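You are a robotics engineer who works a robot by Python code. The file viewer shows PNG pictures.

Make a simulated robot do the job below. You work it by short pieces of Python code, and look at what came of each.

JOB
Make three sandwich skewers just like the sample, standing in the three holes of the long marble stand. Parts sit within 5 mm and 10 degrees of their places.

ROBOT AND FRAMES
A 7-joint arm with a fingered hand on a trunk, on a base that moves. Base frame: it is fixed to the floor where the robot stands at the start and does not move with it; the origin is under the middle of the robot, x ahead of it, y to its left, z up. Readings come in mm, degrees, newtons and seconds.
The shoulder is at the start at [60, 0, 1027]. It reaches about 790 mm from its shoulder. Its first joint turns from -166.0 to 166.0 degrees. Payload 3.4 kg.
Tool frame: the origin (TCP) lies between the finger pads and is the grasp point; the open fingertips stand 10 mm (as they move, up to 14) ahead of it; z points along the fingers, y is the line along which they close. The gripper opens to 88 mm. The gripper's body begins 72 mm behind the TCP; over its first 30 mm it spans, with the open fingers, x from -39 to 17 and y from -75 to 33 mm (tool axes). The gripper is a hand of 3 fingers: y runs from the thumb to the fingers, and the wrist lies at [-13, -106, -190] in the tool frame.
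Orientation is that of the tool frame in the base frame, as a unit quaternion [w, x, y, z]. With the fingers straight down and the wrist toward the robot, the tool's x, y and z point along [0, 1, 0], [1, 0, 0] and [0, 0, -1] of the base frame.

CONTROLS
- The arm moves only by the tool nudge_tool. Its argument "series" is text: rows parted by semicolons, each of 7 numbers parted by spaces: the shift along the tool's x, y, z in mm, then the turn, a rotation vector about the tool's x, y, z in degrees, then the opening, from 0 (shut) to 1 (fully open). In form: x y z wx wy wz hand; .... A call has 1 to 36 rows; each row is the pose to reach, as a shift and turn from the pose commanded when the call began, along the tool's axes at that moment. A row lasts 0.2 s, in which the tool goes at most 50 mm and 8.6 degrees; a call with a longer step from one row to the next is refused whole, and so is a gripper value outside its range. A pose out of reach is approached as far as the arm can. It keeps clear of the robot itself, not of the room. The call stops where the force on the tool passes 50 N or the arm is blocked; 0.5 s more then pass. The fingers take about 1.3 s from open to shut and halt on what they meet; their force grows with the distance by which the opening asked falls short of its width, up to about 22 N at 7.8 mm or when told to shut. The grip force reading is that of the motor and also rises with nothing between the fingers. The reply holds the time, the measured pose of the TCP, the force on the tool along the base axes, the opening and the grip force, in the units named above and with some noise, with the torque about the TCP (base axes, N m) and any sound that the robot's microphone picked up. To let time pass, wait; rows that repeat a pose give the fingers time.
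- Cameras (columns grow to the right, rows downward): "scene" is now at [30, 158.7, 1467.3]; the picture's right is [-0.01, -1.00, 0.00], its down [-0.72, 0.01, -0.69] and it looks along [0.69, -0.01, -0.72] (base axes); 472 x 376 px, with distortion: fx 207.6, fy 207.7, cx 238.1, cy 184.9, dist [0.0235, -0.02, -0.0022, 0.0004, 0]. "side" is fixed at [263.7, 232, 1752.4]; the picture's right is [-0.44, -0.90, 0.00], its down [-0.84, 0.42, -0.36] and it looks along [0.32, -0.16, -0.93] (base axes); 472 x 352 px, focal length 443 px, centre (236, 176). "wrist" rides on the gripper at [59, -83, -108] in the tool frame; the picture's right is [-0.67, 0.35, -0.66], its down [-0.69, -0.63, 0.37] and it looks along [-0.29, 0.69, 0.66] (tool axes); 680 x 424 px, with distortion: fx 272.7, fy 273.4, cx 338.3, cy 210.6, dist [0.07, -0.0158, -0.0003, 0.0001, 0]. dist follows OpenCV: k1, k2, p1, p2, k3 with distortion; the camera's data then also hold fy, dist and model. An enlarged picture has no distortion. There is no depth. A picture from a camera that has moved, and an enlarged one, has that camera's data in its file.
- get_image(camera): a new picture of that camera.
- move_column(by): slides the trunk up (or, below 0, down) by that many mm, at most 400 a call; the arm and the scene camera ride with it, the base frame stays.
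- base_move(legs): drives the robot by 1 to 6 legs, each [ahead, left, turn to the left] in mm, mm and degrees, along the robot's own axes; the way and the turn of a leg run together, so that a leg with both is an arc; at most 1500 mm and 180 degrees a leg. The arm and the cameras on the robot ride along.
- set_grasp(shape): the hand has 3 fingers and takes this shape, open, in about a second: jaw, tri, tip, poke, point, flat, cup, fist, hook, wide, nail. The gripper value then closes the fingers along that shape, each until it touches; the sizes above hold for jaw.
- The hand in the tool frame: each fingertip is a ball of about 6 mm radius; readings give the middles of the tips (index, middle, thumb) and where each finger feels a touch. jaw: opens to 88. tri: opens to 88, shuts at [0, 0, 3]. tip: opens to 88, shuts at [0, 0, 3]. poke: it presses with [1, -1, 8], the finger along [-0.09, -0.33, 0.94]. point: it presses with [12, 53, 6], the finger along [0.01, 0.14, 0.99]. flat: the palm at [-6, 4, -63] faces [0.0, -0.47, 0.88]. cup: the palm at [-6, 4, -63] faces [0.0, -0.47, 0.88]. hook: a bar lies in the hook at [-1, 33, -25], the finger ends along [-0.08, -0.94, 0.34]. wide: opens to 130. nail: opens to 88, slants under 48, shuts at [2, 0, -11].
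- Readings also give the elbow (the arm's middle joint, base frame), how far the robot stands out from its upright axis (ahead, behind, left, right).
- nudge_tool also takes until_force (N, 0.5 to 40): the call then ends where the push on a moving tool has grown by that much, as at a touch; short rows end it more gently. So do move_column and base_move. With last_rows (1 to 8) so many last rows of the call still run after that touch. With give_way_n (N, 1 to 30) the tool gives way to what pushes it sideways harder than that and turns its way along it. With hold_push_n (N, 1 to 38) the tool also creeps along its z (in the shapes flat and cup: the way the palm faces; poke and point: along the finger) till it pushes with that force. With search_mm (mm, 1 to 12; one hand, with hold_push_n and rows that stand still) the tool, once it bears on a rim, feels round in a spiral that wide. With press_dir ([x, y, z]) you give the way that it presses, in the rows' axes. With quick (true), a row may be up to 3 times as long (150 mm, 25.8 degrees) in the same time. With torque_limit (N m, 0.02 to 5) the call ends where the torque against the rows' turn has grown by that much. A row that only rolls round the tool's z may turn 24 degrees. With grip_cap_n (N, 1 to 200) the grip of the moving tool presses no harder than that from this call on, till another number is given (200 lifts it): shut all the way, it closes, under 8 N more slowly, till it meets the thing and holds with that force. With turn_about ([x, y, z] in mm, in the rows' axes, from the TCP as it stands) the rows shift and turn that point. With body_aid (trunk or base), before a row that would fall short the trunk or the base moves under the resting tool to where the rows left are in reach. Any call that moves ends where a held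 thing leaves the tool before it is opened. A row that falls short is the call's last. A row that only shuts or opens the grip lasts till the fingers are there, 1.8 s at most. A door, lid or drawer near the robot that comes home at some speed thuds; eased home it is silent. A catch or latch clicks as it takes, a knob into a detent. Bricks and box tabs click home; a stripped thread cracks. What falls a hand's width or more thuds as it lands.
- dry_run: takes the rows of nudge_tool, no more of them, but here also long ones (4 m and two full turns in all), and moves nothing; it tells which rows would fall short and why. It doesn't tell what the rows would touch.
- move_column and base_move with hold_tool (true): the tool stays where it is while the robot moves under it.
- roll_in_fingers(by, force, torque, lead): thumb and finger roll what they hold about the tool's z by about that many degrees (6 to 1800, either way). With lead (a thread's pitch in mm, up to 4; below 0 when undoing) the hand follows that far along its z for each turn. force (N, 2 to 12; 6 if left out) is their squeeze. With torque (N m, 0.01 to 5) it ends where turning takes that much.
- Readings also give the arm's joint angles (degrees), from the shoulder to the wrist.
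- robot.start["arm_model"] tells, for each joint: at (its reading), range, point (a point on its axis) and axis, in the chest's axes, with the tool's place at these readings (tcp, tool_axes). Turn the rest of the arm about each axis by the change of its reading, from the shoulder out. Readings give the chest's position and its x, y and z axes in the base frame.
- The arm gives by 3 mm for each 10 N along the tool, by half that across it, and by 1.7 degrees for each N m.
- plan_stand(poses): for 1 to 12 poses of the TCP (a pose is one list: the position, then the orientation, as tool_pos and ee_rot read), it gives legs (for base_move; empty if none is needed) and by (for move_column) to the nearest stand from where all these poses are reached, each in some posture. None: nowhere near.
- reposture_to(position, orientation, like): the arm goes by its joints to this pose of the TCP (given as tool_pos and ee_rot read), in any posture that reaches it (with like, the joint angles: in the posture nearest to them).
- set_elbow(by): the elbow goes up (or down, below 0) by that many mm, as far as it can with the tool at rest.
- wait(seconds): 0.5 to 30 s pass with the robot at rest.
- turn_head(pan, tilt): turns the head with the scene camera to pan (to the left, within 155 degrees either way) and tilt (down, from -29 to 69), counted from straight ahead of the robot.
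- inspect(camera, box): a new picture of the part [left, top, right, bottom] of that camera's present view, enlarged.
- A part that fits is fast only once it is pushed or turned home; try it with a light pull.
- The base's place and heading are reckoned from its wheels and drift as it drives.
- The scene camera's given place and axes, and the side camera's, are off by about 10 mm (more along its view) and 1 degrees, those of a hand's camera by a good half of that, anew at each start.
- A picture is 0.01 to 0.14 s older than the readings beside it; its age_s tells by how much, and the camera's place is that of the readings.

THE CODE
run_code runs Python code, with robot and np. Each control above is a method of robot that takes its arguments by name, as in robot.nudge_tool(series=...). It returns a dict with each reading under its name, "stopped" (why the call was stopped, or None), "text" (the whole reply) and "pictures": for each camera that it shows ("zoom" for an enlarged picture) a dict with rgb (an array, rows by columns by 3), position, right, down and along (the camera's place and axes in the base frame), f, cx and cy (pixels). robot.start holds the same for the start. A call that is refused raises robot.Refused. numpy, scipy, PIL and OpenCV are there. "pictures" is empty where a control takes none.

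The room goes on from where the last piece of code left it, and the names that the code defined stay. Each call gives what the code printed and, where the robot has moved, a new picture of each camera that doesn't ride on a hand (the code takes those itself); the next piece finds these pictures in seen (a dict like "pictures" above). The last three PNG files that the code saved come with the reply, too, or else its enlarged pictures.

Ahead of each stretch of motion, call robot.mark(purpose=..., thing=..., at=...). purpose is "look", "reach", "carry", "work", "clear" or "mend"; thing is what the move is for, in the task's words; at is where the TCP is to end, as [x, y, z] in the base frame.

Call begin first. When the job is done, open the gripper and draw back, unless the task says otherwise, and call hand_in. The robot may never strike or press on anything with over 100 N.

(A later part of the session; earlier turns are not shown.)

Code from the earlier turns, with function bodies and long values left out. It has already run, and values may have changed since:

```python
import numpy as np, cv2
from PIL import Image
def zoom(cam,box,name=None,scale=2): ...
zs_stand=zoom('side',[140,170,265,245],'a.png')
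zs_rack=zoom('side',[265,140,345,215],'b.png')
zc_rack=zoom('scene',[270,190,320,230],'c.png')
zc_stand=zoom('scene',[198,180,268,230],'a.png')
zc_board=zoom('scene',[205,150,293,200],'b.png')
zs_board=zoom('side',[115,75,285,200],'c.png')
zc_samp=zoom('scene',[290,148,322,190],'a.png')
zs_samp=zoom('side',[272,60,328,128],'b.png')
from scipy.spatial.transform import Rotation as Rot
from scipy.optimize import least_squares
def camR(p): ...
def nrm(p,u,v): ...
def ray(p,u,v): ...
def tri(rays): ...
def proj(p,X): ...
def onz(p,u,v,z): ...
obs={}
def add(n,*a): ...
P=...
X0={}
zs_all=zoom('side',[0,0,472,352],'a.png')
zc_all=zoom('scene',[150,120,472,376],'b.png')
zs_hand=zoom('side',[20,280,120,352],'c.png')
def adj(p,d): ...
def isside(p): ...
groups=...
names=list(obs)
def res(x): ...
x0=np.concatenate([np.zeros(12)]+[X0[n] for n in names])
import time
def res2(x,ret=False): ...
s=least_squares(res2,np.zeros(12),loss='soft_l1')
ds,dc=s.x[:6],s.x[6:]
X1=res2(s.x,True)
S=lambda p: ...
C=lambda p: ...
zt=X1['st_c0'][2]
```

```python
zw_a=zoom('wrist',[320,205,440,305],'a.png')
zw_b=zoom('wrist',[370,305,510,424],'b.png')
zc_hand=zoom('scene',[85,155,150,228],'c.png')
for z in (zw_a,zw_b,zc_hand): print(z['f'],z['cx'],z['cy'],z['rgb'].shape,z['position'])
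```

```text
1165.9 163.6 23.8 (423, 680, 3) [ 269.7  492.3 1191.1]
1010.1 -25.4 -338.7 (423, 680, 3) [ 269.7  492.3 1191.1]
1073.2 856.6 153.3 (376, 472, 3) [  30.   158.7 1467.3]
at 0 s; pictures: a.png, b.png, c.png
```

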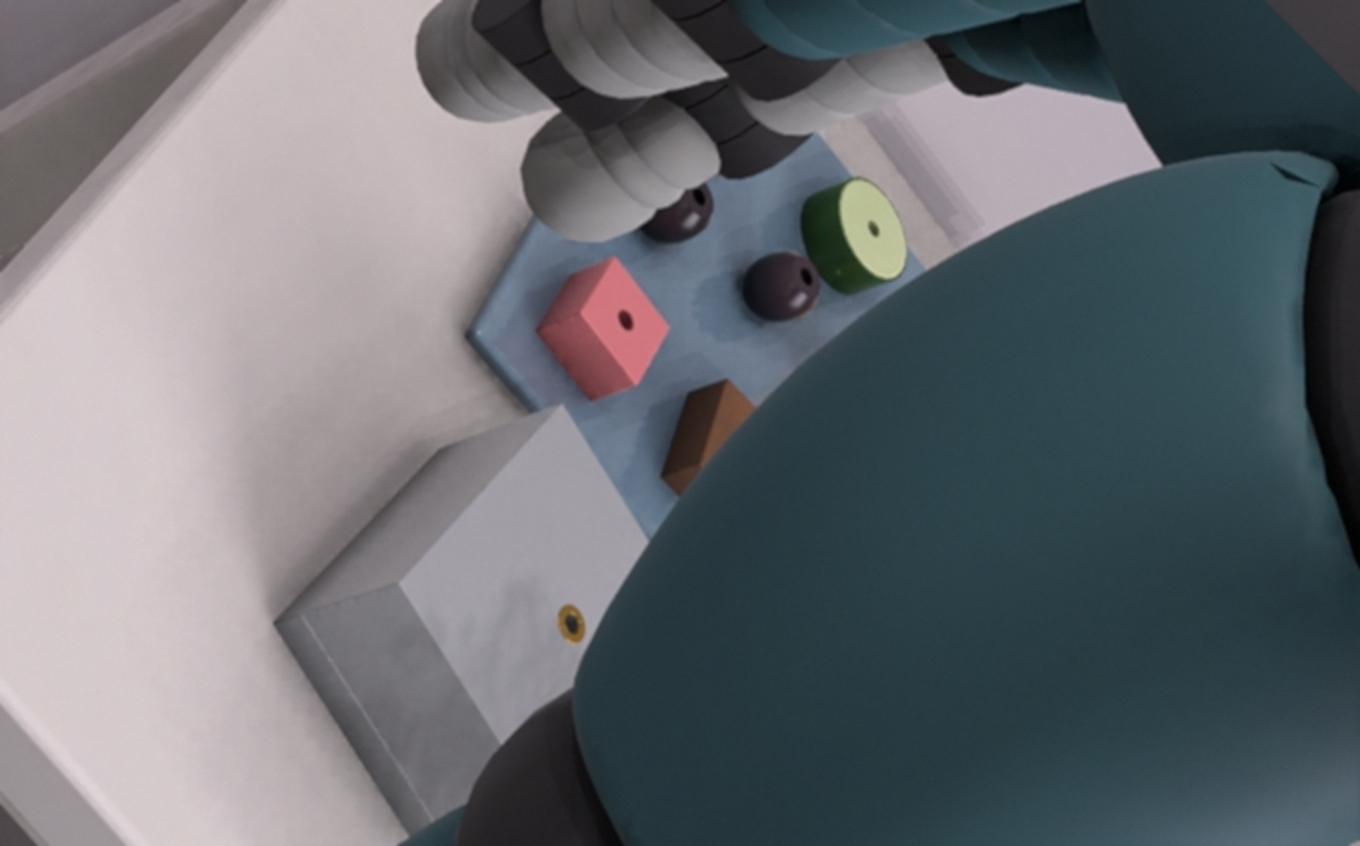

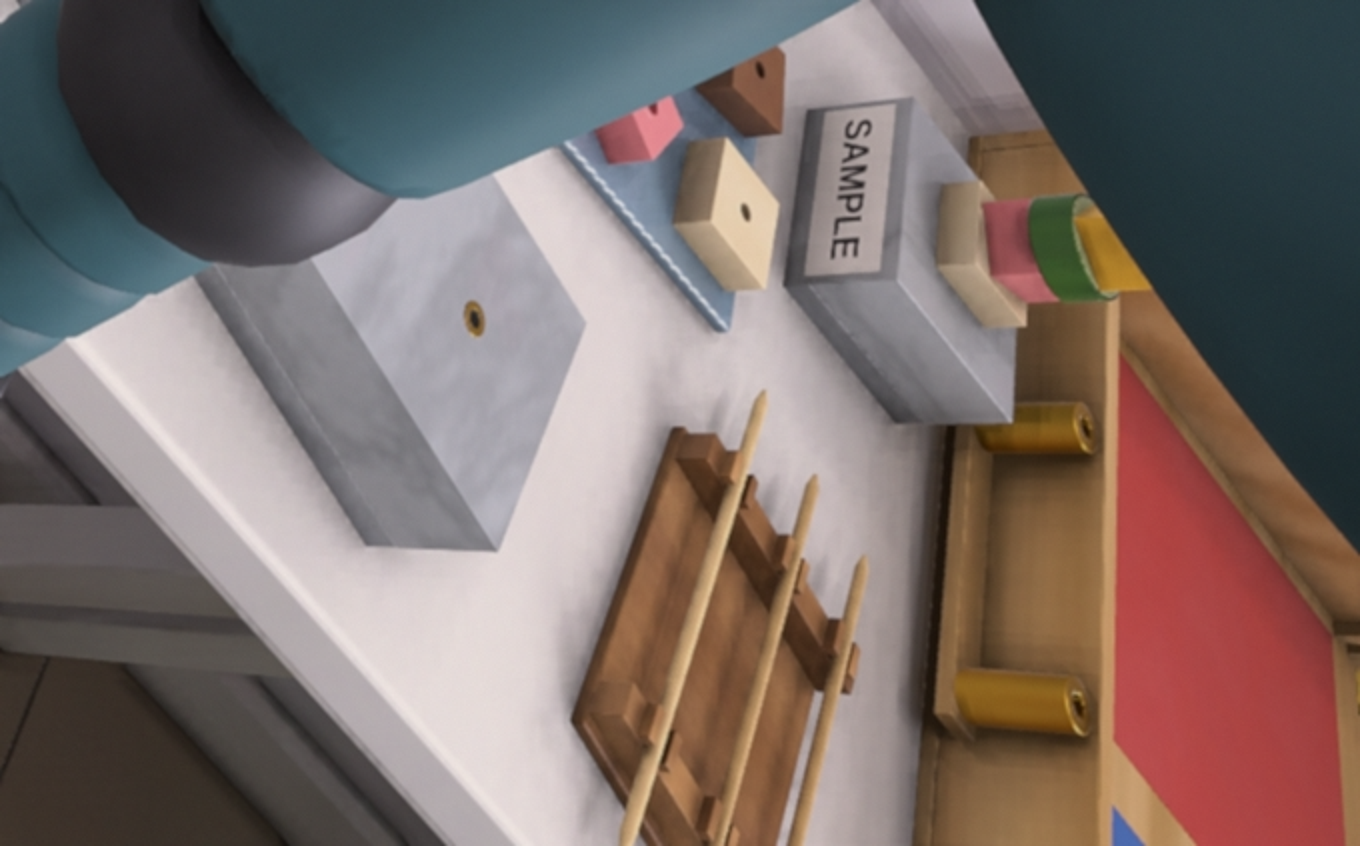

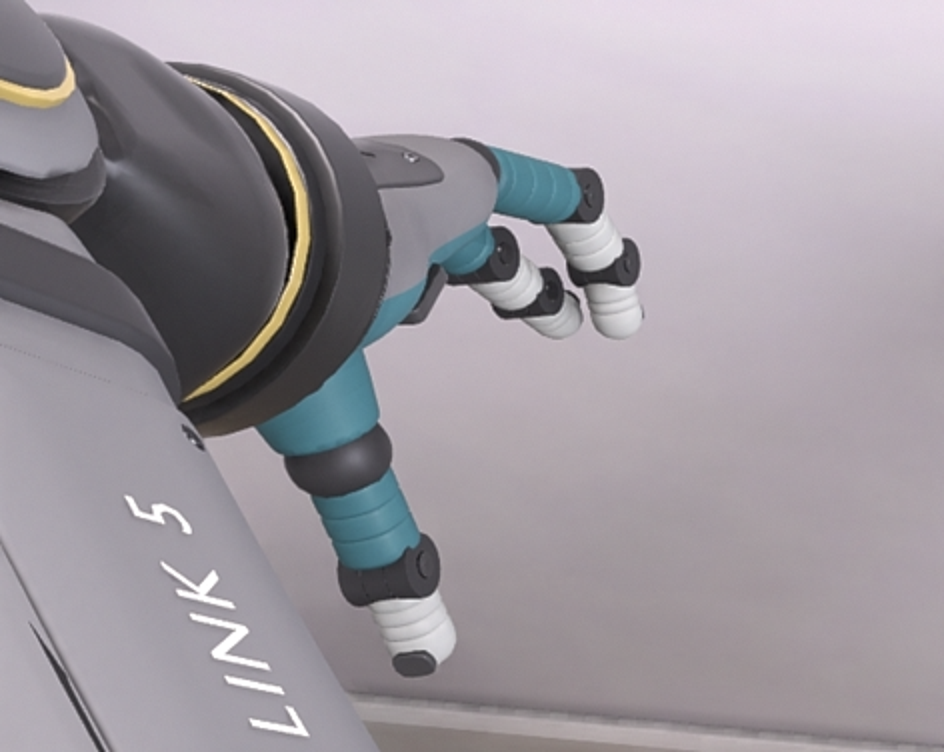

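```python
def more(n,*a): obs.setdefault(n,[]).extend([(p,u/2,v/2) for p,u,v in a])
for n,(u,v) in {'H0':(571.5,623),'ham0':(626,320),'oli1':(807,276.5),'oli0':(699,197),'cuc1':(874,229),'st_a':(562,404),'st_d':(399,583),'st_d0':(275,623)}.items(): more(n,(zw_a,u,v))
for n,(u,v) in {'H2':(474.5,318.5),'st_b':(586,322),'st_c':(497,551),'st_c0':(366,545),'wht2':(746,212.5),'brn2':(760,69.5),'s0f':(765,390),'s1f':(815,474),'s2f':(864,556),'sa_nl':(896,281),'sa_nr':(1013,423),'sa_fl':(913,98),'sa_nl0':(786,285),'sa_nr0':(895,422),'rk_nl0':(572,720)}.items(): more(n,(zw_b,u,v))
def q2R(q): return Rot.from_quat([q[1],q[2],q[3],q[0]]).as_matrix()
def R2q(R):
    q=Rot.from_matrix(R).as_quat(); return [float(q[3]),float(q[0]),float(q[1]),float(q[2])]
st=robot.start; Rt=q2R(st['ee_rot']); tips=np.array(st['fingertips'])@Rt.T+st['tool_pos']
known=[(zs_hand,476/2,371/2,tips[1]),(zc_hand,617/2,315/2,tips[1]),(zc_hand,558/2,315/2,tips[0]),(zc_hand,424/2,643/2,tips[2]),(zw_a,468/2,62/2,tips[0]),(zw_a,585/2,178/2,tips[1])]
def kind(p): return 'side' if isside(p) else ('scene' if p['rgb'].shape[0]==376 else 'wrist')
def adjc(p,d): # error in camera axes
    q=dict(p); R0=camR(p); R=R0@Rot.from_rotvec(np.radians(d[3:6])).as_matrix()
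    q['position']=np.array(p['position'])+R0@d[:3]; q['right'],q['down'],q['along']=R.T; return q
names=list(obs)
def res3(x,ret=False):
    D={'side':x[:6],'scene':x[6:12],'wrist':x[12:18]}; r=[x[:3]/[6,6,10],x[3:6]/.6,x[6:9]/[6,6,10],x[9:12]/.6,x[12:15]/[3.5,3.5,6],x[15:18]/.4]; X={}
    cache={}
    def cp(p):
        if id(p) not in cache: cache[id(p)]=adjc(p,D[kind(p)])
        return cache[id(p)]
    for n in names:
        X[n],e=tri([ray(cp(p),u,v) for p,u,v in obs[n]]); s=0.7 if (n[:2] in('st','sa','rk','bd')) else 0.35
        for p,u,v in obs[n]: r.append((proj(cp(p),X[n])[0]-[u,v])/s)
    for g in groups:
        z=np.array([X[n][2] for n in g]); r.append((z-z.mean())/0.8)
    kr=[(proj(cp(p),Y)[0]-[u,v]) for p,u,v,Y in known]
    r+= [k/(p['f']/np.linalg.norm(Y-p['position'])*1.5) for k,(p,u,v,Y) in zip(kr,known)]
    return (X,kr) if ret else np.concatenate(r)
s=least_squares(res3,np.zeros(18),loss='soft_l1'); print(s.x,s.cost)
X1,kr=res3(s.x,True); print(np.array(kr)); D0={'side':s.x[:6],'scene':s.x[6:12],'wrist':s.x[12:18]}
for n in names: print(n,X1[n])
```

```text
[ 0.04 -2.67 10.11 -0.57  0.3   0.08  1.01  5.98  0.87  0.1   0.05  0.73 -2.81 -5.09 -8.93  0.39 -0.05 -0.44] 35.009642949363155
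[[-3.43  0.12]
 [-0.56  0.43]
 [ 0.59  0.58]
 [ 0.91  1.9 ]
 [ 7.65 -1.56]
 [-1.42 -3.62]]
H0 [553.36 243.91 862.47]
H1 [531.59 173.05 862.48]
H2 [509.56 102.07 862.83]
st_a [597.04 266.43 862.18]
st_b [533.57  58.75 862.18]
st_c [465.71  79.72 862.53]
st_d [529.56 286.96 861.88]
st_c0 [465.85  79.51 823.38]
st_d0 [529.33 287.03 823.85]
cuc0 [750.43 238.32 841.89]
cuc1 [755.95 174.1  842.22]
cuc2 [692.65  22.04 841.97]
che0 [706.56 159.27 845.41]
che1 [759.34  97.11 845.57]
che2 [744.23   3.89 845.58]
ham0 [651.13 245.04 844.14]
ham1 [626.49  17.9  844.14]
ham2 [737.92 -41.59 843.93]
oli0 [702.43 238.57 846.04]
oli1 [713.21 195.96 846.18]
oli2 [698.76  67.12 845.96]
brn0 [651.41 192.84 842.38]
brn1 [637.49  70.9  842.32]
brn2 [677.11 -38.26 842.32]
wht0 [647.32 124.88 842.99]
wht1 [712.14 109.36 841.66]
wht2 [625.   -36.94 842.55]
bd_a [793.12 257.89 827.96]
bd_b [761.7  -69.89 829.47]
bd_c [598.91 -55.6  826.82]
s0f [579.35 -56.62 840.92]
s0n [438.97 -10.52 839.97]
s1f [570.04 -85.92 840.53]
s1n [429.22 -39.58 840.05]
s2f [ 560.61 -114.12  840.61]
s2n [419.81 -67.73 840.24]
rk_nl0 [465.75  -7.61 824.27]
rk_nr0 [440.44 -86.26 823.35]
rk_fl [556.71 -37.43 837.61]
rk_fr [ 530.3  -115.64  838.67]
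sa_tip [ 665.91 -129.4   980.24]
sa_oli [ 663.78 -128.46  955.81]
sa_nl [633.18 -89.67 861.94]
sa_nr [ 625.4  -159.62  862.9 ]
sa_fl [703.58 -97.75 861.66]
sa_nl0 [633.1  -90.12 824.19]
sa_nr0 [ 626.32 -160.47  823.03]
sa_brn_nl [ 660.37 -109.52  935.34]
sa_brn_nr [ 645.15 -135.26  937.06]
sa_brn_fl [ 684.86 -123.05  936.64]
sa_brn_fr [ 671.57 -149.13  936.03]
sa_wht_nl [ 650.59 -110.67  876.89]
sa_wht_nr [ 647.32 -142.42  876.76]
sa_wht_fl [ 682.48 -115.21  874.64]
sa_ham_n [ 651.89 -120.52  876.06]
sa_che_n [ 649.64 -129.08  906.86]
at 0 s; pictures: none, as the robot has not moved
```

```python
from scipy.ndimage import gaussian_filter, map_coordinates
from scipy.optimize import minimize
A0=lambda p: adjc(p,D0[kind(p)])
print('trunk corner',tri([ray(A0(zs_all),818/2,618/2),ray(A0(zc_all),522/2,513/2)]))
print('trunk front left',onz(A0(zc_all),214/2,519/2,870))
for n,(u,v) in {'tab_nl':(243,555),'tab_fl':(166,253),'tab_n':(700,391),'tab_f':(600,126),'boxc':(735,368),'boxf':(611,100)}.items(): print(n,onz(A0(zs_all),u/2,v/2,823 if n[0]=='t' else 880))
def grads(p,s=0.9):
    im=p['rgb'].astype(float)
    return [gaussian_filter(im[...,c],s,order=(0,1)) for c in range(3)],[gaussian_filter(im[...,c],s,order=(1,0)) for c in range(3)]
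def sq(c,yaw,a):
    t=np.radians(yaw)+np.pi/4+np.arange(4)*np.pi/2
    return np.stack([c[0]+a/2**.5*np.cos(t),c[1]+a/2**.5*np.sin(t),np.full(4,c[2])],1)
def edgescore(p,G,Pts):
    uv=proj(p,Pts); sc=0
    for i in range(len(uv)):
        a,b=uv[i],uv[(i+1)%len(uv)]; t=np.linspace(.1,.9,14)[:,None]; q=a+(b-a)*t-0.5; n=np.array([-(b-a)[1],(b-a)[0]]); n/=np.linalg.norm(n)
        g=np.array([map_coordinates(G[0][c],[q[:,1],q[:,0]],order=1)*n[0]+map_coordinates(G[1][c],[q[:,1],q[:,0]],order=1)*n[1] for c in range(3)])
        sc+=np.sqrt(np.linalg.norm(g.mean(1)))
    return sc
pv=[(A0(zs_board),grads(zs_board)),(A0(zc_board),grads(zc_board))]
YAW={};SZ={}
for n in P:
    if n[:3] in('che','ham','brn','wht'):
        a0={'che':22,'ham':24,'brn':30,'wht':31}[n[:3]]
        f=lambda x:-sum(edgescore(p,G,sq(X1[n],x[0],x[1])) for p,G in pv)
        best=min(((f([y,a]),y,a) for y in range(-45,45,3) for a in (a0-2,a0-1,a0,a0+1,a0+2)))
        o=minimize(f,best[1:],method='Nelder-Mead'); YAW[n],SZ[n]=o.x; print(n,o.x)
im=cv2.resize(zs_board['rgb'],None,fx=2,fy=2,interpolation=cv2.INTER_CUBIC)
for n in YAW: cv2.polylines(im,[(proj(pv[0][0],sq(X1[n],YAW[n],SZ[n]))*2*16).astype(np.int32)],True,(255,0,0),1,cv2.LINE_AA,4)
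Image.fromarray(im).save('a.png')
# sample yaws
for nm,pts,z in [('wht',[(359,337),(413,456),(548,411)],877),('brn',[(421,155),(420,277),(568,282),(563,158)],937),('ham',[(378,364),(450,435),(530,383)],877),('che',[(415,329),(511,353)],907)]:
    W=np.array([onz(A0(zs_samp),u/2,v/2,z) for u,v in pts]); d=np.diff(W,axis=0); print(nm,(np.degrees(np.arctan2(d[:,1],d[:,0]))+45)%90-45,np.linalg.norm(d,axis=1))
for nm,pts,z in [('wht',[(360,374),(375,459),(517,466)],877),('brn',[(450,159),(416,234),(553,270),(581,196)],937),('ham',[(371,392),(415,457),(508,444)],877),('che',[(401,321),(485,362),(527,327)],907)]:
    W=np.array([onz(A0(zc_samp),u/2,v/2,z) for u,v in pts]); d=np.diff(W,axis=0); print(nm,(np.degrees(np.arctan2(d[:,1],d[:,0]))+45)%90-45,np.linalg.norm(d,axis=1))
print('skewer d', 17/2/zs_rack['f']*np.linalg.norm(X1['s1f']-zs_rack['position']))
```

```text
trunk corner (array([170.87, -94.27, 866.09]), [np.float64(0.1069354086892873), np.float64(0.10693540868933685)])
trunk front left [172.21 188.   870.  ]
tab_nl [480.24 380.34 823.  ]
tab_fl [840.21 333.96 823.  ]
tab_n [ 421.98 -130.06  823.  ]
tab_f [ 767.86 -200.17  823.  ]
boxc [ 417.68 -153.42  880.  ]
boxf [ 762.39 -202.63  880.  ]
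che0 [-31.47  21.84]
che1 [-19.69  21.8 ]
che2 [-28.39  22.01]
ham0 [-8.41 24.02]
ham1 [-32.84  23.85]
ham2 [-20.41  23.95]
brn0 [ 0.8 29.6]
brn1 [-4.13 29.6 ]
brn2 [ 2.34 29.42]
wht0 [-19.76  31.67]
wht1 [-41.93  31.59]
wht2 [-7.46 31.6 ]
wht [-7.07 -6.06] [31.06 31.62]
brn [-29.65 -28.66 -27.88] [28.9  30.01 29.32]
ham [13.62  9.01] [22.83 22.03]
che [-42.65] [20.63]
wht [-6.43 -6.01] [29.51 32.09]
brn [-28.22 -26.15 -27.3 ] [29.47 29.8  28.23]
ham [12.29  9.39] [23.08 22.75]
che [-43.28  42.82] [21.19 17.02]
skewer d 4.138983788147707
at 0 s; pictures: a.png
```

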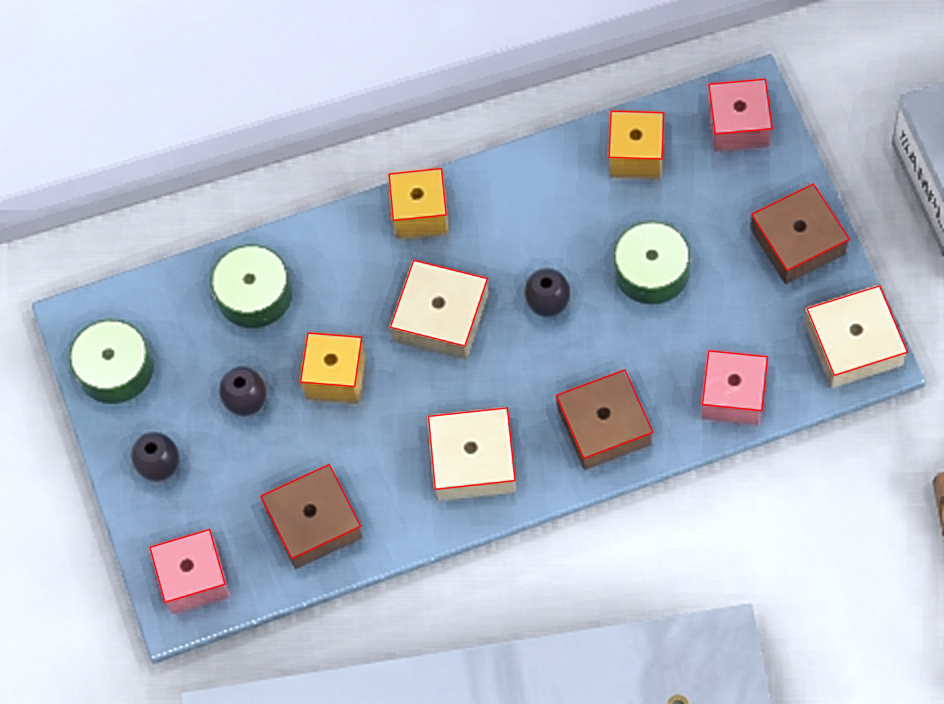

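```python
AM=robot.start['arm_model']; Jp=np.array(AM['point']);Ja=np.array(AM['axis']);Ja/=np.linalg.norm(Ja,axis=1)[:,None];Jat=np.array(AM['at']);Jr=np.array(AM['range'])
T0=np.array(AM['tcp']);R0t=np.array(AM['tool_axes']).T
def rod(a,t):
    K=np.array([[0,-a[2],a[1]],[a[2],0,-a[0]],[-a[1],a[0],0]]);return np.eye(3)+np.sin(t)*K+(1-np.cos(t))*K@K
def fk(q):
    R=np.eye(3);t=np.zeros(3);pts=[];ax=[]
    for i in range(7):
        pts.append(R@Jp[i]+t);ax.append(R@Ja[i])
        Ri=rod(Ja[i],np.radians(q[i]-Jat[i])); t=t+R@(Jp[i]-Ri@Jp[i]); R=R@Ri
    return R@T0+t,R@R0t,np.array(pts),np.array(ax)
def ik(p,R,q0,it=60,null=0.0):
    q=np.array(q0,float); mid=Jr.mean(1);half=(Jr[:,1]-Jr[:,0])/2
    for k in range(it):
        t,Rc,pts,ax=fk(q); e=np.r_[p-t,200*Rot.from_matrix(R@Rc.T).as_rotvec()]
        J=np.vstack([np.cross(ax,t-pts).T,200*ax.T]); Ji=J.T@np.linalg.inv(J@J.T+25*np.eye(6))
        dq=Ji@e
        if null and k<it-10: dq+=(np.eye(7)-Ji@J)@(-null*((q-mid)/half)**5)
        elif np.linalg.norm(e)<0.05: break
        m=np.abs(dq).max(); dq*=min(1,0.3/max(m,1e-9)); q=np.clip(q+np.degrees(dq),Jr[:,0],Jr[:,1])
    return q,np.linalg.norm(e)
def Rtool(psi,th):
    p,t=np.radians(psi),np.radians(th); a=np.array([np.cos(p),np.sin(p),0]);up=np.array([0,0,1.])
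    x=a*np.cos(t)+up*np.sin(t); z=a*np.sin(t)-up*np.cos(t); return np.array([x,np.cross(z,x),z]).T
W={'wht':32,'brn':30,'ham':24,'che':22,'cuc':30,'oli':19}; HT={'wht':15,'brn':14.5,'ham':16,'che':17.5,'cuc':14,'oli':20}
def seg(a,b,r0,r1,n): 
    return [np.r_[np.array(a)+(np.array(b)-np.array(a))*t,r0+(r1-r0)*t] for t in np.linspace(0,1,n)]
def handS(w):
    h=w/2+6; Sx=seg([0,h,3],[6,h*.8+16,-35],6.5,9,6)+seg([6,h*.8+16,-35],[8,22,-75],9,11,4)+seg([0,-h,3],[0,-h*.6-14,-45],6.5,10,6)+seg([0,-h*.6-14,-45],[-3,-32,-85],10,16,4)
    for x in(-24,2):
        for y in(-60,-35,-10,18):
            for z in(-85,-100): Sx.append(np.array([x,y,z,16]))
    Sx+=seg([-15,20,-70],[-15,25,-35],10,10,3)
    Sx+=seg([-13,-45,-108],[-13,-106,-190],38,50,5)+[np.array([59,-83,-108,28]),np.array([30,-75,-120,22])]
    return np.array(Sx)
def clear_v(Sw,c,z0,z1,r):
    dz=np.maximum(0,np.maximum(Sw[:,2]-z1,z0-Sw[:,2])); dr=np.maximum(0,np.hypot(Sw[:,0]-c[0],Sw[:,1]-c[1])-r)
    return (np.hypot(dz,dr)-Sw[:,3]).min()
def clear_box(Sw,c,yaw,hx,hy,z1):
    t=np.radians(yaw);d=Sw[:,:2]-c[:2];u=d@[np.cos(t),np.sin(t)];v=d@[-np.sin(t),np.cos(t)]
    return (np.sqrt(np.maximum(0,abs(u)-hx)**2+np.maximum(0,abs(v)-hy)**2+np.maximum(0,Sw[:,2]-z1)**2)-Sw[:,3]).min()
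def world(Sx,p,R): return np.c_[Sx[:,:3]@R.T+p,Sx[:,3]]
def clr_piece(Sw,m,X):
    k=m[:3]
    return clear_box(Sw,X[m],YAW[m],W[k]/2,W[k]/2,X[m][2]) if m in YAW else clear_v(Sw,X[m],0,X[m][2],W[k]/2)
TH=25
for n in P:
    if n[:2]=='bd':continue
    k=n[:3]; cands=[YAW[n]+90*i for i in(-1,0,1)] if n in YAW else [-90,-70,-50,-30,-10,10]
    out=[]
    for psi in cands:
        if psi<-115 or psi>50: continue
        p=np.r_[X1[n][:2],828+11]; Sw=world(handS(W[k]+10),p,Rtool(psi,TH))
        cp_=min((clr_piece(Sw,m,X1),m) for m in P if m!=n and m[:2]!='bd')
        out.append('psi %4.0f: pc %3.0f %s H2 %3.0f H1 %3.0f H0 %3.0f sa %3.0f'%(psi,*cp_,*[clear_v(Sw,X1[h],0,982,3) for h in('H2','H1','H0')],clear_v(Sw,X1['sa_tip'],0,982,22)))
    print(n,X1[n][:2]); print('    '+'\n    '.join(out))
```

```text
cuc0 [750.43 238.32]
    psi  -90: pc   2 oli0 H2 239 H1 185 H0 148 sa 343
    psi  -70: pc   4 oli0 H2 230 H1 179 H0 147 sa 334
    psi  -50: pc   8 oli0 H2 227 H1 174 H0 127 sa 324
    psi  -30: pc   9 oli0 H2 214 H1 156 H0 114 sa 314
    psi  -10: pc  13 oli1 H2 199 H1 145 H0 112 sa 309
    psi   10: pc  10 oli1 H2 191 H1 135 H0  70 sa 302
cuc1 [755.95 174.1 ]
    psi  -90: pc   6 che0 H2 213 H1 176 H0 164 sa 280
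    psi  -70: pc   1 che0 H2 207 H1 175 H0 146 sa 272
    psi  -50: pc   5 che0 H2 202 H1 155 H0 132 sa 261
    psi  -30: pc   9 che0 H2 183 H1 142 H0 129 sa 253
    psi  -10: pc  10 che0 H2 173 H1 139 H0  89 sa 248
    psi   10: pc  15 oli1 H2 159 H1  95 H0  45 sa 238
cuc2 [692.65  22.04]
    psi  -90: pc  13 che2 H2 147 H1 148 H0 180 sa 122
    psi  -70: pc  15 ham1 H2 128 H1 137 H0 176 sa 113
    psi  -50: pc   9 oli2 H2 116 H1 129 H0 130 sa 104
    psi  -30: pc   4 oli2 H2 111 H1  84 H0  89 sa  93
    psi  -10: pc   2 oli2 H2  67 H1  44 H0  71 sa  86
    psi   10: pc   5 oli2 H2  25 H1  32 H0  86 sa  85
che0 [706.56 159.27]
    psi  -31: pc  -1 oli1 H2 134 H1  92 H0  83 sa 234
che1 [759.34  97.11]
    psi -110: pc  -2 wht1 H2 210 H1 195 H0 206 sa 205
    psi  -20: pc  15 wht1 H2 164 H1 134 H0 105 sa 180
che2 [744.23   3.89]
    psi  -28: pc   2 ham2 H2 156 H1 133 H0 139 sa  90
ham0 [651.13 245.04]
    psi  -98: pc  11 oli0 H2 178 H1 110 H0  55 sa 311
    psi   -8: pc   5 brn0 H2 135 H1  64 H0  14 sa 312
ham1 [626.49  17.9 ]
    psi  -33: pc   9 wht2 H2  50 H1  27 H0  52 sa 109
ham2 [737.92 -41.59]
    psi -110: pc  10 che2 H2 222 H1 240 H0 271 sa  79
    psi  -20: pc   1 che2 H2 128 H1 126 H0 153 sa  47
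oli0 [702.43 238.57]
    psi  -90: pc   5 cuc0 H2 205 H1 145 H0 105 sa 329
    psi  -70: pc   7 cuc0 H2 196 H1 139 H0 101 sa 332
    psi  -50: pc  10 ham0 H2 191 H1 136 H0  80 sa 323
    psi  -30: pc  11 ham0 H2 181 H1 115 H0  66 sa 314
    psi  -10: pc   9 oli1 H2 162 H1 101 H0  65 sa 307
    psi   10: pc   4 oli1 H2 152 H1  98 H0  37 sa 302
oli1 [713.21 195.96]
    psi  -90: pc   9 cuc1 H2 188 H1 141 H0 121 sa 293
    psi  -70: pc   9 che0 H2 181 H1 137 H0 102 sa 290
    psi  -50: pc   2 che0 H2 179 H1 121 H0  86 sa 281
    psi  -30: pc  -4 che0 H2 159 H1 105 H0  81 sa 272
    psi  -10: pc  -5 che0 H2 144 H1  98 H0  59 sa 266
    psi   10: pc  -1 che0 H2 139 H1  79 H0  16 sa 259
oli2 [698.76  67.12]
    psi  -90: pc  11 wht1 H2 147 H1 136 H0 151 sa 167
    psi  -70: pc   4 wht1 H2 133 H1 119 H0 144 sa 160
    psi  -50: pc  -2 wht1 H2 115 H1 112 H0 120 sa 152
    psi  -30: pc  -2 wht1 H2 107 H1  91 H0  74 sa 142
    psi  -10: pc  -0 wht1 H2  91 H1  46 H0  42 sa 136
    psi   10: pc   2 cuc2 H2  46 H1  12 H0  46 sa 132
brn0 [651.41 192.84]
    psi  -89: pc  17 ham0 H2 133 H1  76 H0  60 sa 273
    psi    1: pc   6 ham0 H2  87 H1  37 H0 -15 sa 255
brn1 [637.49  70.9 ]
    psi  -94: pc  18 oli2 H2  82 H1  81 H0 110 sa 144
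    psi   -4: pc   5 ham1 H2  30 H1 -20 H0  12 sa 138
brn2 [677.11 -38.26]
    psi  -88: pc   1 wht2 H2 147 H1 175 H0 223 sa  62
    psi    2: pc  16 cuc2 H2  31 H1  69 H0 131 sa  23
wht0 [647.32 124.88]
    psi -110: pc  11 wht1 H2 102 H1  76 H0  93 sa 176
    psi  -20: pc   5 brn1 H2  58 H1  36 H0  -3 sa 195
wht1 [712.14 109.36]
    psi  -42: pc   6 oli2 H2 129 H1 107 H0 108 sa 187
    psi   48: pc   5 che1 H2  14 H1  24 H0  83 sa 142
wht2 [625.   -36.94]
    psi  -97: pc   2 brn2 H2 110 H1 148 H0 205 sa  34
    psi   -7: pc   4 ham1 H2  -3 H1  44 H0 113 sa  48
at 0 s; pictures: none, as the robot has not moved
```

```python
q_start=np.array(robot.start['joint angles'])
def poses_list():
    L=[]
    for i in range(3):
        c=(X1['s%df'%i]*0.63+X1['s%dn'%i]*0.37); L.append(('sk%d'%i,c,Rtool(-18,0)))
    for h in('H2','H0'):
        for psi in(-60,-40,-20,0): L.append(('ins%s_%d'%(h,psi),np.r_[X1[h][:2],925],Rtool(psi,90)))
        for psi in(-49,6):
            for z in(872,1000): L.append(('pl%s_%d_%d'%(h,psi,z),np.r_[X1[h][:2],z],Rtool(psi,25)))
    for n,psi in [('cuc0',-20),('cuc1',-10),('che1',-20),('che2',-28),('ham2',-20),('wht2',-7),('wht2',-97),('brn0',-89),('brn1',-94),('ham0',-8),('wht1',-42),('che0',-31),('oli1',-70)]:
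        L.append(('%s_%d'%(n,psi),np.r_[X1[n][:2],839],Rtool(psi,25)))
    return L
PL=poses_list()
def margin(q): return np.minimum(q-Jr[:,0],Jr[:,1]-q)
t0=time.time()
for b in [(150,0,0),(180,60,0),(180,60,90),(180,0,90),(200,100,50)]:
    print('base',b); 
    for n,p,R in PL:
        q,e=ik(p-np.array([b[0],b[1],1026+b[2]]),R,q_start,it=50,null=0.3); el=fk(q)[2][3]+[b[0],b[1],1026+b[2]]
        print('  %-16s e%5.1f m%4.0f'%(n,e,margin(q).min()),np.round(q),np.round(el))
print(time.time()-t0)
```

```text
e  0.0 m  12 [ 88. -72. 113. 119.  36.  68. 147.] [ 263.  311. 1186.]
  plH2_-49_1000    e  0.0 m  22 [ 79. -62.  92. 121.  22.  82. 142.] [ 229.  291. 1238.]
  plH2_6_872       e  5.1 m   0 [ 66. -63. 115. 147.  41.  22. 109.] [ 172.  288. 1223.]
  plH2_6_1000      e 21.2 m   0 [ 44. -53.  76. 147.  12.  41. 111.] [ 116.  223. 1279.]
  insH0_-60        e166.8 m   0 [ 88. -84. 102.  65.  20. 113. 172.] [ 267.  319. 1137.]
  insH0_-40        e147.5 m   0 [ 71. -84. 107.  83.  16.  92. 172.] [ 189.  315. 1134.]
  insH0_-20        e147.4 m   0 [ 54. -84. 111. 102.  16.  71. 172.] [ 112.  287. 1132.]
  insH0_0          e167.4 m   0 [ 35. -84. 117. 120.  22.  50. 172.] [  44.  232. 1129.]
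  plH0_-49_872     e  0.0 m   5 [ 94. -79. 115.  84.  37.  90. 163.] [ 291.  314. 1153.]
  plH0_-49_1000    e  0.0 m  13 [ 90. -68. 102.  86.  29. 102. 156.] [ 273.  303. 1206.]
  plH0_6_872       e  0.0 m  14 [ 69. -70. 115. 117.  28.  45. 128.] [ 182.  303. 1193.]
  plH0_6_1000      e  0.0 m  26 [ 60. -58.  95. 118.  17.  58. 121.] [ 159.  268. 1252.]
  cuc0_-20         e 55.8 m   0 [130. -84. 126.  37.  16.  82. 149.] [ 429.  242. 1123.]
  cuc1_-10         e  0.0 m   0 [120. -84. 120.  67.  22.  58. 132.] [ 397.  269. 1127.]
  che1_-20         e  0.0 m   0 [127. -84. 120.  69.  23.  59. 132.] [ 422.  248. 1127.]
  che2_-28         e  0.0 m   2 [133. -82. 119.  76.  24.  54. 129.] [ 441.  227. 1134.]
  ham2_-20         e  0.0 m   4 [134. -80. 119.  87.  27.  39. 117.] [ 443.  223. 1146.]
  wht2_-7          e  0.0 m  15 [117. -69. 121. 125.  50.  12.  84.] [ 381.  267. 1193.]
  wht2_-97         e 16.2 m   0 [ 163.  -70.  147.   68.   11.   87. -172.] [ 490.  115. 1176.]
  brn0_-89         e123.2 m   0 [137. -84. 110.  36.  58. 114. 172.] [ 452.  213. 1132.]
  brn1_-94         e  2.4 m   0 [ 147.  -78.  137.   60.   27.   96. -172.] [ 472.  180. 1146.]
  ham0_-8          e  0.0 m   5 [ 97. -79. 120.  86.  25.  58. 137.] [ 301.  312. 1147.]
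  wht1_-42         e  5.6 m   0 [128. -84. 121.  63.  25.  77. 150.] [ 425.  245. 1126.]
  che0_-31         e  1.5 m   0 [120. -84. 120.  67.  25.  73. 146.] [ 395.  271. 1127.]
  oli1_-70         e164.5 m   0 [143. -84. 100.  19.  55. 113. 172.] [ 469.  187. 1137.]
base (180, 0, 90)
  sk0              e  0.0 m  19 [108. -65. 118. 125.  35.  46.  95.] [ 346.  219. 1212.]
  sk1              e  0.0 m  18 [112. -64. 118. 129.  36.  41.  91.] [ 358.  212. 1215.]
  sk2              e  0.0 m  16 [115. -64. 118. 131.  37.  37.  85.] [ 372.  203. 1217.]
  insH2_-60        e160.1 m   0 [ 73. -84. 109.  93.  21. 100. 172.] [ 196.  257. 1133.]
  insH2_-40        e159.1 m   0 [ 55. -84. 114. 107.  21.  83. 172.] [ 118.  230. 1130.]
  insH2_-20        e170.5 m   0 [ 35. -84. 120. 123.  25.  67. 172.] [  45.  174. 1127.]
  insH2_0          e189.0 m   0 [ 12. -84. 131. 138.  35.  52. 172.] [  -9.   80. 1122.]
  plH2_-49_872     e  0.0 m  10 [ 85. -74. 114. 110.  37.  77. 154.] [ 249.  254. 1177.]
  plH2_-49_1000    e  0.0 m  20 [ 77. -64.  95. 112.  25.  90. 148.] [ 223.  235. 1228.]
  plH2_6_872       e  0.0 m   9 [ 61. -66. 114. 138.  35.  33. 121.] [ 149.  225. 1212.]
  plH2_6_1000      e  0.0 m   7 [ 44. -55.  83. 140.  14.  50. 118.] [ 114.  169. 1270.]
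  insH0_-60        e205.8 m   0 [ 98. -84.  97.  41.  17. 115. 172.] [ 311.  251. 1140.]
  insH0_-40        e154.5 m   0 [ 78. -84. 103.  66.  15. 102. 172.] [ 221.  260. 1136.]
  insH0_-20        e139.6 m   0 [ 61. -84. 108.  87.  13.  79. 172.] [ 142.  241. 1134.]
  insH0_0          e147.7 m   0 [ 43. -84. 111. 107.  16.  56. 172.] [  71.  199. 1132.]
  plH0_-49_872     e  0.0 m   1 [ 98. -82. 116.  67.  39.  99. 171.] [ 307.  252. 1136.]
  plH0_-49_1000    e  0.0 m   4 [ 95. -71. 105.  69.  33. 111. 164.] [ 294.  245. 1191.]
  plH0_6_872       e  0.0 m  11 [ 71. -73. 116. 104.  26.  55. 133.] [ 188.  248. 1180.]
  plH0_6_1000      e  0.0 m  23 [ 64. -61. 100. 105.  18.  66. 126.] [ 170.  221. 1236.]
  cuc0_-20         e100.1 m   0 [135. -84. 118.  12.  26.  96. 154.] [ 447.  160. 1128.]
  cuc1_-10         e 19.7 m   0 [123. -84. 124.  52.  16.  69. 140.] [ 406.  202. 1124.]
  che1_-20         e 10.6 m   0 [127. -84. 123.  58.  19.  68. 140.] [ 421.  189. 1125.]
  che2_-28         e  0.0 m   0 [129. -84. 119.  71.  24.  61. 135.] [ 429.  182. 1129.]
  ham2_-20         e  0.0 m   4 [128. -80. 120.  85.  25.  46. 124.] [ 424.  184. 1144.]
  wht2_-7          e  0.0 m  13 [107. -71. 120. 123.  38.  21. 104.] [ 341.  231. 1185.]
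  wht2_-97         e  6.0 m   0 [ 153.  -73.  142.   67.   21.   91. -172.] [ 479.   97. 1166.]
  brn0_-89         e155.1 m   0 [140. -84. 108.  17.  63. 115. 172.] [ 460.  142. 1133.]
  brn1_-94         e  0.0 m   2 [ 142.  -82.  134.   52.   35.  103. -167.] [ 463.  138. 1128.]
  ham0_-8          e  0.0 m   1 [ 99. -83. 120.  71.  24.  68. 143.] [ 311.  251. 1130.]
  wht1_-42         e 23.7 m   0 [130. -84. 124.  50.  23.  86. 158.] [ 429.  181. 1124.]
  che0_-31         e 19.8 m   0 [123. -84. 124.  52.  21.  83. 154.] [ 405.  203. 1125.]
  oli1_-70         e143.2 m   0 [147. -84. 105.   2.  56. 115. 172.] [ 477.  111. 1135.]
base (200, 100, 50)
  sk0              e  0.0 m  14 [120. -58. 110. 133.  31.  36.  78.] [ 401.  281. 1203.]
  sk1              e  0.0 m  13 [125. -58. 110. 134.  34.  32.  72.] [ 418.  267. 1203.]
  sk2              e  0.0 m  12 [131. -58. 110. 135.  37.  29.  64.] [ 434.  250. 1203.]
  insH2_-60        e138.3 m   0 [ 66. -84. 113. 117.  21.  85. 172.] [ 185.  350. 1091.]
  insH2_-40        e145.5 m   0 [ 46. -84. 119. 131.  25.  70. 172.] [ 102.  307. 1088.]
  insH2_-20        e154.2 m   0 [ 23. -84. 129. 145.  35.  58. 172.] [  31.  225. 1082.]
  insH2_0          e251.0 m   0 [-32. -84. 147. 147.  62.  74. 172.] [  30.  -26. 1075.]
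  plH2_-49_872     e  0.0 m  17 [ 84. -66. 106. 130.  32.  66. 141.] [ 266.  343. 1173.]
  plH2_-49_1000    e  0.0 m  19 [ 73. -59.  81. 128.  15.  81. 136.] [ 231.  319. 1217.]
  plH2_6_872       e127.5 m   0 [ 51. -57.  98. 147.  34.  24. 106.] [ 150.  291. 1216.]
  plH2_6_1000      e 72.7 m   0 [ 30. -54.  53. 147.   0.  47. 107.] [ 101.  221. 1245.]
  insH0_-60        e133.5 m   0 [ 80. -84. 103.  82.  17. 107. 172.] [ 250.  360. 1096.]
  insH0_-40        e125.6 m   0 [ 64. -84. 107.  98.  15.  88. 172.] [ 174.  346. 1094.]
  insH0_-20        e131.5 m   0 [ 46. -84. 111. 115.  17.  68. 172.] [ 102.  307. 1092.]
  insH0_0          e149.8 m   0 [ 27. -84. 118. 132.  24.  49. 172.] [  41.  242. 1088.]
  plH0_-49_872     e  0.0 m  11 [ 87. -73. 110.  99.  34.  87. 156.] [ 280.  352. 1143.]
  plH0_-49_1000    e  0.0 m  15 [ 83. -63.  95.  97.  24. 100. 150.] [ 265.  335. 1191.]
  plH0_6_872       e  0.0 m  18 [ 61. -63. 107. 129.  26.  43. 123.] [ 175.  322. 1184.]
  plH0_6_1000      e  0.0 m  20 [ 50. -54.  83. 127.  11.  59. 118.] [ 152.  278. 1235.]
  cuc0_-20         e  0.0 m   2 [117. -82. 117.  64.  24.  72. 138.] [ 407.  315. 1099.]
  cuc1_-10         e  0.0 m   8 [115. -76. 117.  84.  23.  52. 124.] [ 395.  319. 1123.]
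  che1_-20         e  0.0 m   7 [123. -77. 116.  84.  24.  53. 124.] [ 427.  297. 1121.]
  che2_-28         e  0.0 m   8 [132. -76. 115.  88.  25.  49. 121.] [ 454.  270. 1124.]
  ham2_-20         e  0.0 m  10 [134. -74. 115.  96.  30.  36. 106.] [ 460.  260. 1134.]
  wht2_-7          e  0.0 m  14 [121. -58. 117. 133.  52.   7.  69.] [ 406.  279. 1201.]
  wht2_-97         e 25.9 m   0 [ 164.  -61.  147.   78.    4.   84. -172.] [ 497.  147. 1179.]
  brn0_-89         e 45.7 m   0 [129. -84. 107.  58.  53. 112. 172.] [ 449.  281. 1093.]
  brn1_-94         e  6.9 m   0 [ 151.  -64.  144.   74.   14.   90. -172.] [ 485.  202. 1165.]
  ham0_-8          e  0.0 m  11 [ 90. -73. 115. 101.  25.  53. 130.] [ 293.  351. 1141.]
  wht1_-42         e  0.0 m   5 [123. -79. 115.  80.  27.  72. 141.] [ 426.  300. 1113.]
  che0_-31         e  0.0 m   7 [114. -77. 115.  84.  26.  67. 138.] [ 392.  322. 1119.]
  oli1_-70         e 48.0 m   0 [141. -84. 117.  32.  38. 110. 172.] [ 483.  237. 1088.]
7.745649099349976
at 0 s; pictures: none, as the robot has not moved
```

```python
for n in P:
    if n[:2]=='bd':continue
    k=n[:3]; cands=[YAW[n]+90*i for i in(0,1,2)] if n in YAW else [30,50,70,90,110,130]
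    out=[]
    for psi in cands:
        if psi<-25 or psi>165: continue
        p=np.r_[X1[n][:2],828+11]; Sw=world(handS(W[k]+10),p,Rtool(psi,TH))
        cp_=sorted((clr_piece(Sw,m,X1),m) for m in P if m!=n and m[:2]!='bd')
        out.append('psi %4.0f: pc %3.0f %s %3.0f %s H0 %3.0f H1 %3.0f H2 %3.0f sa %3.0f'%(psi,*cp_[0],*cp_[1],*[clear_v(Sw,X1[h],0,982,3) for h in('H0','H1','H2')],min(clear_v(Sw,X1['sa_tip'],0,982,3),clear_v(Sw,X1['sa_tip'],0,940,22))))
    print(n,X1[n][:2]); print('    '+'\n    '.join(out))
def rows_to(p0,R0,targets):
    return ';'.join(' '.join('%.2f'%v for v in np.r_[R0.T@(p-p0),np.degrees(Rot.from_matrix(R0.T@R).as_rotvec())])+' %.3f'%h for p,R,h in targets)
p0=np.array(st['tool_pos']);R0=q2R(st['ee_rot'])
r=robot.dry_run(series=rows_to(p0,R0,[(np.array([420,100,1020]),Rtool(120,0),.3),(np.array([390,-60,900]),Rtool(162,0),.3),(np.array([390,-60,840]),Rtool(162,0),.3),(np.array([400,-20,950]),Rtool(150,30),.3),(np.array([453,200,980]),Rtool(95,90),.3),(np.array([453,200,925]),Rtool(95,90),.3)]))
print(r)
```

```text
cuc0 [750.43 238.32]
    psi   30: pc  15 oli1  16 cuc1 H0  27 H1  90 H2 160 sa 284
    psi   50: pc  10 oli0  15 cuc1 H0   9 H1  50 H2 116 sa 274
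    psi   70: pc   5 oli0  17 cuc1 H0  37 H1  39 H2  88 sa 256
    psi   90: pc   5 oli0  20 oli1 H0  83 H1  65 H2  91 sa 213
    psi  110: pc   8 oli0  14 oli1 H0  88 H1 110 H2 122 sa 183
    psi  130: pc  12 oli1  16 oli0 H0 108 H1 120 H2 163 sa 175
cuc1 [755.95 174.1 ]
    psi   30: pc   8 oli1  20 cuc0 H0  25 H1  53 H2 112 sa 222
    psi   50: pc   5 oli1  18 che0 H0  45 H1  34 H2  76 sa 213
    psi   70: pc   6 oli1   9 che0 H0  89 H1  55 H2  67 sa 193
    psi   90: pc   4 che0  11 oli1 H0 104 H1  98 H2  91 sa 151
    psi  110: pc   3 che0  19 oli1 H0 121 H1 114 H2 134 sa 123
    psi  130: pc   8 che0  28 wht1 H0 147 H1 131 H2 148 sa 120
cuc2 [692.65  22.04]
    psi   30: pc  12 oli2  14 brn2 H0 125 H1  59 H2  13 sa  68
    psi   50: pc   9 che2  13 brn2 H0 150 H1 104 H2  43 sa  53
    psi   70: pc   6 che2  16 ham1 H0 166 H1 113 H2  86 sa  50
    psi   90: pc   8 che2  16 ham1 H0 190 H1 132 H2  92 sa  29
    psi  110: pc  10 che2  19 ham1 H0 219 H1 159 H2 113 sa   2
    psi  130: pc  10 che2  14 oli2 H0 247 H1 188 H2 140 sa -24
che0 [706.56 159.27]
    psi   59: pc  13 wht1  14 brn0 H0  58 H1   4 H2  19 sa 188
    psi  149: pc   1 oli1   8 wht1 H0 152 H1 118 H2 116 sa 106
che1 [759.34  97.11]
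    psi  -20: pc  15 wht1  18 oli2 H0 105 H1 134 H2 164 sa 180
    psi   70: pc  -0 wht1  29 oli2 H0 141 H1 108 H2  81 sa 118
    psi  160: pc  25 wht1  34 cuc1 H0 237 H1 214 H2 198 sa 113
che2 [744.23   3.89]
    psi   62: pc  10 cuc2  10 ham2 H0 198 H1 158 H2 110 sa  42
    psi  152: pc   2 ham2  33 cuc2 H0 288 H1 258 H2 221 sa  26
ham0 [651.13 245.04]
    psi   -8: pc   5 brn0  39 oli0 H0  14 H1  64 H2 135 sa 312
    psi   82: pc   8 oli0  13 brn0 H0  -4 H1 -31 H2  22 sa 261
ham1 [626.49  17.9 ]
    psi   57: pc  12 wht2  22 brn2 H0 144 H1  77 H2  30 sa  64
    psi  147: pc   9 wht2  10 brn1 H0 213 H1 162 H2 132 sa -20
ham2 [737.92 -41.59]
    psi  -20: pc   1 che2  14 brn2 H0 153 H1 126 H2 128 sa  47
    psi   70: pc  15 brn2  27 che2 H0 241 H1 190 H2 156 sa -14
    psi  160: pc   0 che2  31 brn2 H0 316 H1 278 H2 255 sa  -1
oli0 [702.43 238.57]
    psi   30: pc   3 oli1  15 ham0 H0  -5 H1  66 H2 139 sa 283
    psi   50: pc   8 oli1  11 ham0 H0 -25 H1  21 H2  93 sa 270
    psi   70: pc   6 cuc0   8 oli1 H0  10 H1  -4 H2  56 sa 264
    psi   90: pc   3 cuc0  11 oli1 H0  35 H1  21 H2  47 sa 221
    psi  110: pc   5 cuc0  15 ham0 H0  42 H1  67 H2  75 sa 185
    psi  130: pc  10 cuc0  17 oli1 H0  65 H1  73 H2 120 sa 168
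oli1 [713.21 195.96]
    psi   30: pc   3 che0   8 oli0 H0 -16 H1  35 H2 105 sa 240
    psi   50: pc   5 cuc1   9 che0 H0   6 H1  -1 H2  61 sa 227
    psi   70: pc   3 cuc1  10 che0 H0  52 H1   9 H2  35 sa 221
    psi   90: pc   6 cuc1  13 che0 H0  56 H1  52 H2  48 sa 178
    psi  110: pc   6 che0  12 cuc1 H0  74 H1  70 H2  88 sa 143
    psi  130: pc  -0 che0  12 cuc1 H0 101 H1  85 H2 112 sa 129
oli2 [698.76  67.12]
    psi   30: pc   8 cuc2  10 wht1 H0  81 H1  20 H2   9 sa 112
    psi   50: pc  12 cuc2  17 wht1 H0 115 H1  61 H2  13 sa  98
    psi   70: pc  14 cuc2  17 brn1 H0 126 H1  85 H2  53 sa  95
    psi   90: pc  13 wht1  18 brn1 H0 149 H1  98 H2  79 sa  67
    psi  110: pc   6 wht1  14 cuc2 H0 177 H1 123 H2  91 sa  32
    psi  130: pc  -1 wht1   8 cuc2 H0 206 H1 151 H2 115 sa  11
brn0 [651.41 192.84]
    psi    1: pc   6 ham0  14 wht0 H0 -15 H1  37 H2  87 sa 255
    psi   91: pc  15 oli1  16 che0 H0  16 H1  14 H2  -8 sa 195
brn1 [637.49  70.9 ]
    psi   -4: pc   5 ham1   6 wht0 H0  12 H1 -20 H2  30 sa 138
    psi   86: pc  15 oli2  22 cuc2 H0 128 H1  60 H2  18 sa  98
brn2 [677.11 -38.26]
    psi    2: pc  16 cuc2  16 wht2 H0 131 H1  69 H2  31 sa  23
    psi   92: pc   3 wht2  11 ham2 H0 250 H1 185 H2 129 sa -15
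wht0 [647.32 124.88]
    psi  -20: pc   5 brn1  19 brn0 H0  -3 H1  36 H2  58 sa 195
    psi   70: pc   9 wht1  14 brn1 H0  55 H1  11 H2 -15 sa 151
    psi  160: pc   5 brn1  17 che0 H0 129 H1 116 H2  84 sa  74
wht1 [712.14 109.36]
    psi   48: pc   5 che1   9 oli2 H0  83 H1  24 H2  14 sa 142
    psi  138: pc   3 oli2   9 che1 H0 184 H1 138 H2 119 sa  57
wht2 [625.   -36.94]
    psi   -7: pc   4 ham1  28 brn2 H0 113 H1  44 H2  -3 sa  48
    psi   83: pc   2 brn2  39 ham1 H0 231 H1 161 H2  94 sa   3
{'stopped': None, 'text': 'every row is in reach\nfingertips at the last pose, as now bent (base frame): [[503.0, 205.0, 931.0], [504.0, 206.0, 917.0], [404.0, 196.0, 926.0]]', 'every row is in reach': '', 'fingertips at the last pose, as now bent (base frame)': [[503.0, 205.0, 931.0], [504.0, 206.0, 917.0], [404.0, 196.0, 926.0]], 'pictures': {}}
at 0 s; pictures: scene, side
```

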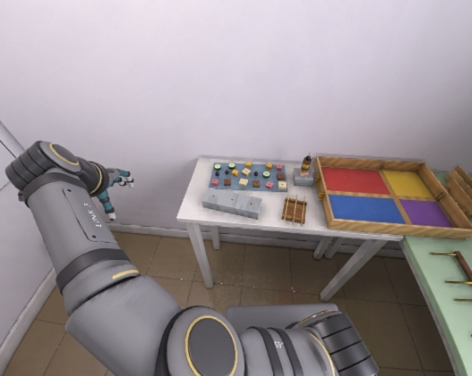

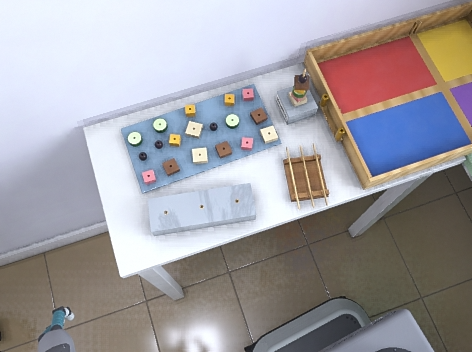

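```python
import itertools
ORDER=['wht','ham','cuc','che','brn','oli']; HOLES=['H0','H1','H2']
THK={'wht':24,'ham':24,'cuc':24,'che':15,'brn':10,'oli':10}
TY={'wht':-11.5,'ham':6,'che':-49,'brn':-33}
PN=[n for n in P if n[:2]!='bd']
def tall(Sw,X,nst,skip=None):
    c=[min(clear_v(Sw,X['sa_tip'],0,982,3),clear_v(Sw,X['sa_tip'],0,940,22))]
    for h in HOLES[:nst]:
        if h!=skip: c+= [clear_v(Sw,X[h],0,982,4),clear_v(Sw,X[h],0,940,22)]
    return min(c)
tab={}
for n in PN:
    k=n[:3]; cands=[YAW[n]+90*i for i in(0,1,2)] if n in YAW else list(range(20,150,10))
    for psi in cands:
        if psi<-25 or psi>155: continue
        Sw=world(handS(W[k]+8),np.r_[X1[n][:2],828+11],Rtool(psi,THK[k]))
        tab[n,psi]=({m:clr_piece(Sw,m,X1) for m in PN if m!=n},[tall(Sw,X1,i+1) for i in range(3)])
seat=np.cumsum([0]+[HT[k] for k in ORDER])
plc={}
for i,h in enumerate(HOLES):
    for j,k in enumerate(ORDER):
        for psi in ([TY[k]+90*a for a in(0,1,2)] if k in TY else range(20,150,10)):
            if psi<-25 or psi>150: continue
            plc[i,k,psi]=min(tall(world(handS(W[k]+14),np.r_[X1[h][:2],862+seat[j]+9+dz],Rtool(psi,THK[k])),X1,i+1,h) for dz in(0,30,60))
print({k:round(v) for k,v in plc.items() if k[1] in TY})
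beam=[(0,(),90)]
for i in range(3):
    beam=[(c,s_,90) for c,s_,_ in beam]
    for k in ORDER:
        nb={}
        for c,s_,last in beam:
            used={a[0] for a in s_}
            for (n,psi),(pc,tl) in tab.items():
                if n[:3]!=k or n in used: continue
                m=min(v for a,v in pc.items() if a not in used)
                for (ii,kk,pp),cl in plc.items():
                    if ii!=i or kk!=k: continue
                    cc=c+abs(psi-last)+abs(pp-psi)+0.15*abs(pp-85)+25*max(0,7-m)+8*max(0,28-tl[i])+8*max(0,28-cl)
                    key=(frozenset(used|{n}),pp)
                    if key not in nb or nb[key][0]>cc: nb[key]=(cc,s_+((n,round(psi),pp,round(m),round(tl[i]),round(cl)),),pp)
        beam=sorted(nb.values())[:1500]
    beam=sorted([(c+0.5*abs(162-l),s_,l) for c,s_,l in beam])
for c,s_,_ in beam[:1]:
    print(c)
    for a in s_: print(a)
```

```text
{(0, 'wht', -11.5): 329, (0, 'wht', 78.5): 289, (0, 'ham', 6): 326, (0, 'ham', 96): 287, (0, 'che', 41): 323, (0, 'che', 131): 267, (0, 'brn', 57): 322, (0, 'brn', 147): 269, (1, 'wht', -11.5): -15, (1, 'wht', 78.5): 47, (1, 'ham', 6): 5, (1, 'ham', 96): 39, (1, 'che', 41): 35, (1, 'che', 131): 21, (1, 'brn', 57): 43, (1, 'brn', 147): 15, (2, 'wht', -11.5): -15, (2, 'wht', 78.5): 47, (2, 'ham', 6): 6, (2, 'ham', 96): 39, (2, 'che', 41): 36, (2, 'che', 131): 21, (2, 'brn', 57): 43, (2, 'brn', 147): 15}
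Traceback (most recent call last):
  File "code14", line 35, in <module>
    m=min(v for a,v in pc.items() if a not in used)
ValueError: min() iterable argument is empty
at 0 s; pictures: none, as the robot has not moved
```

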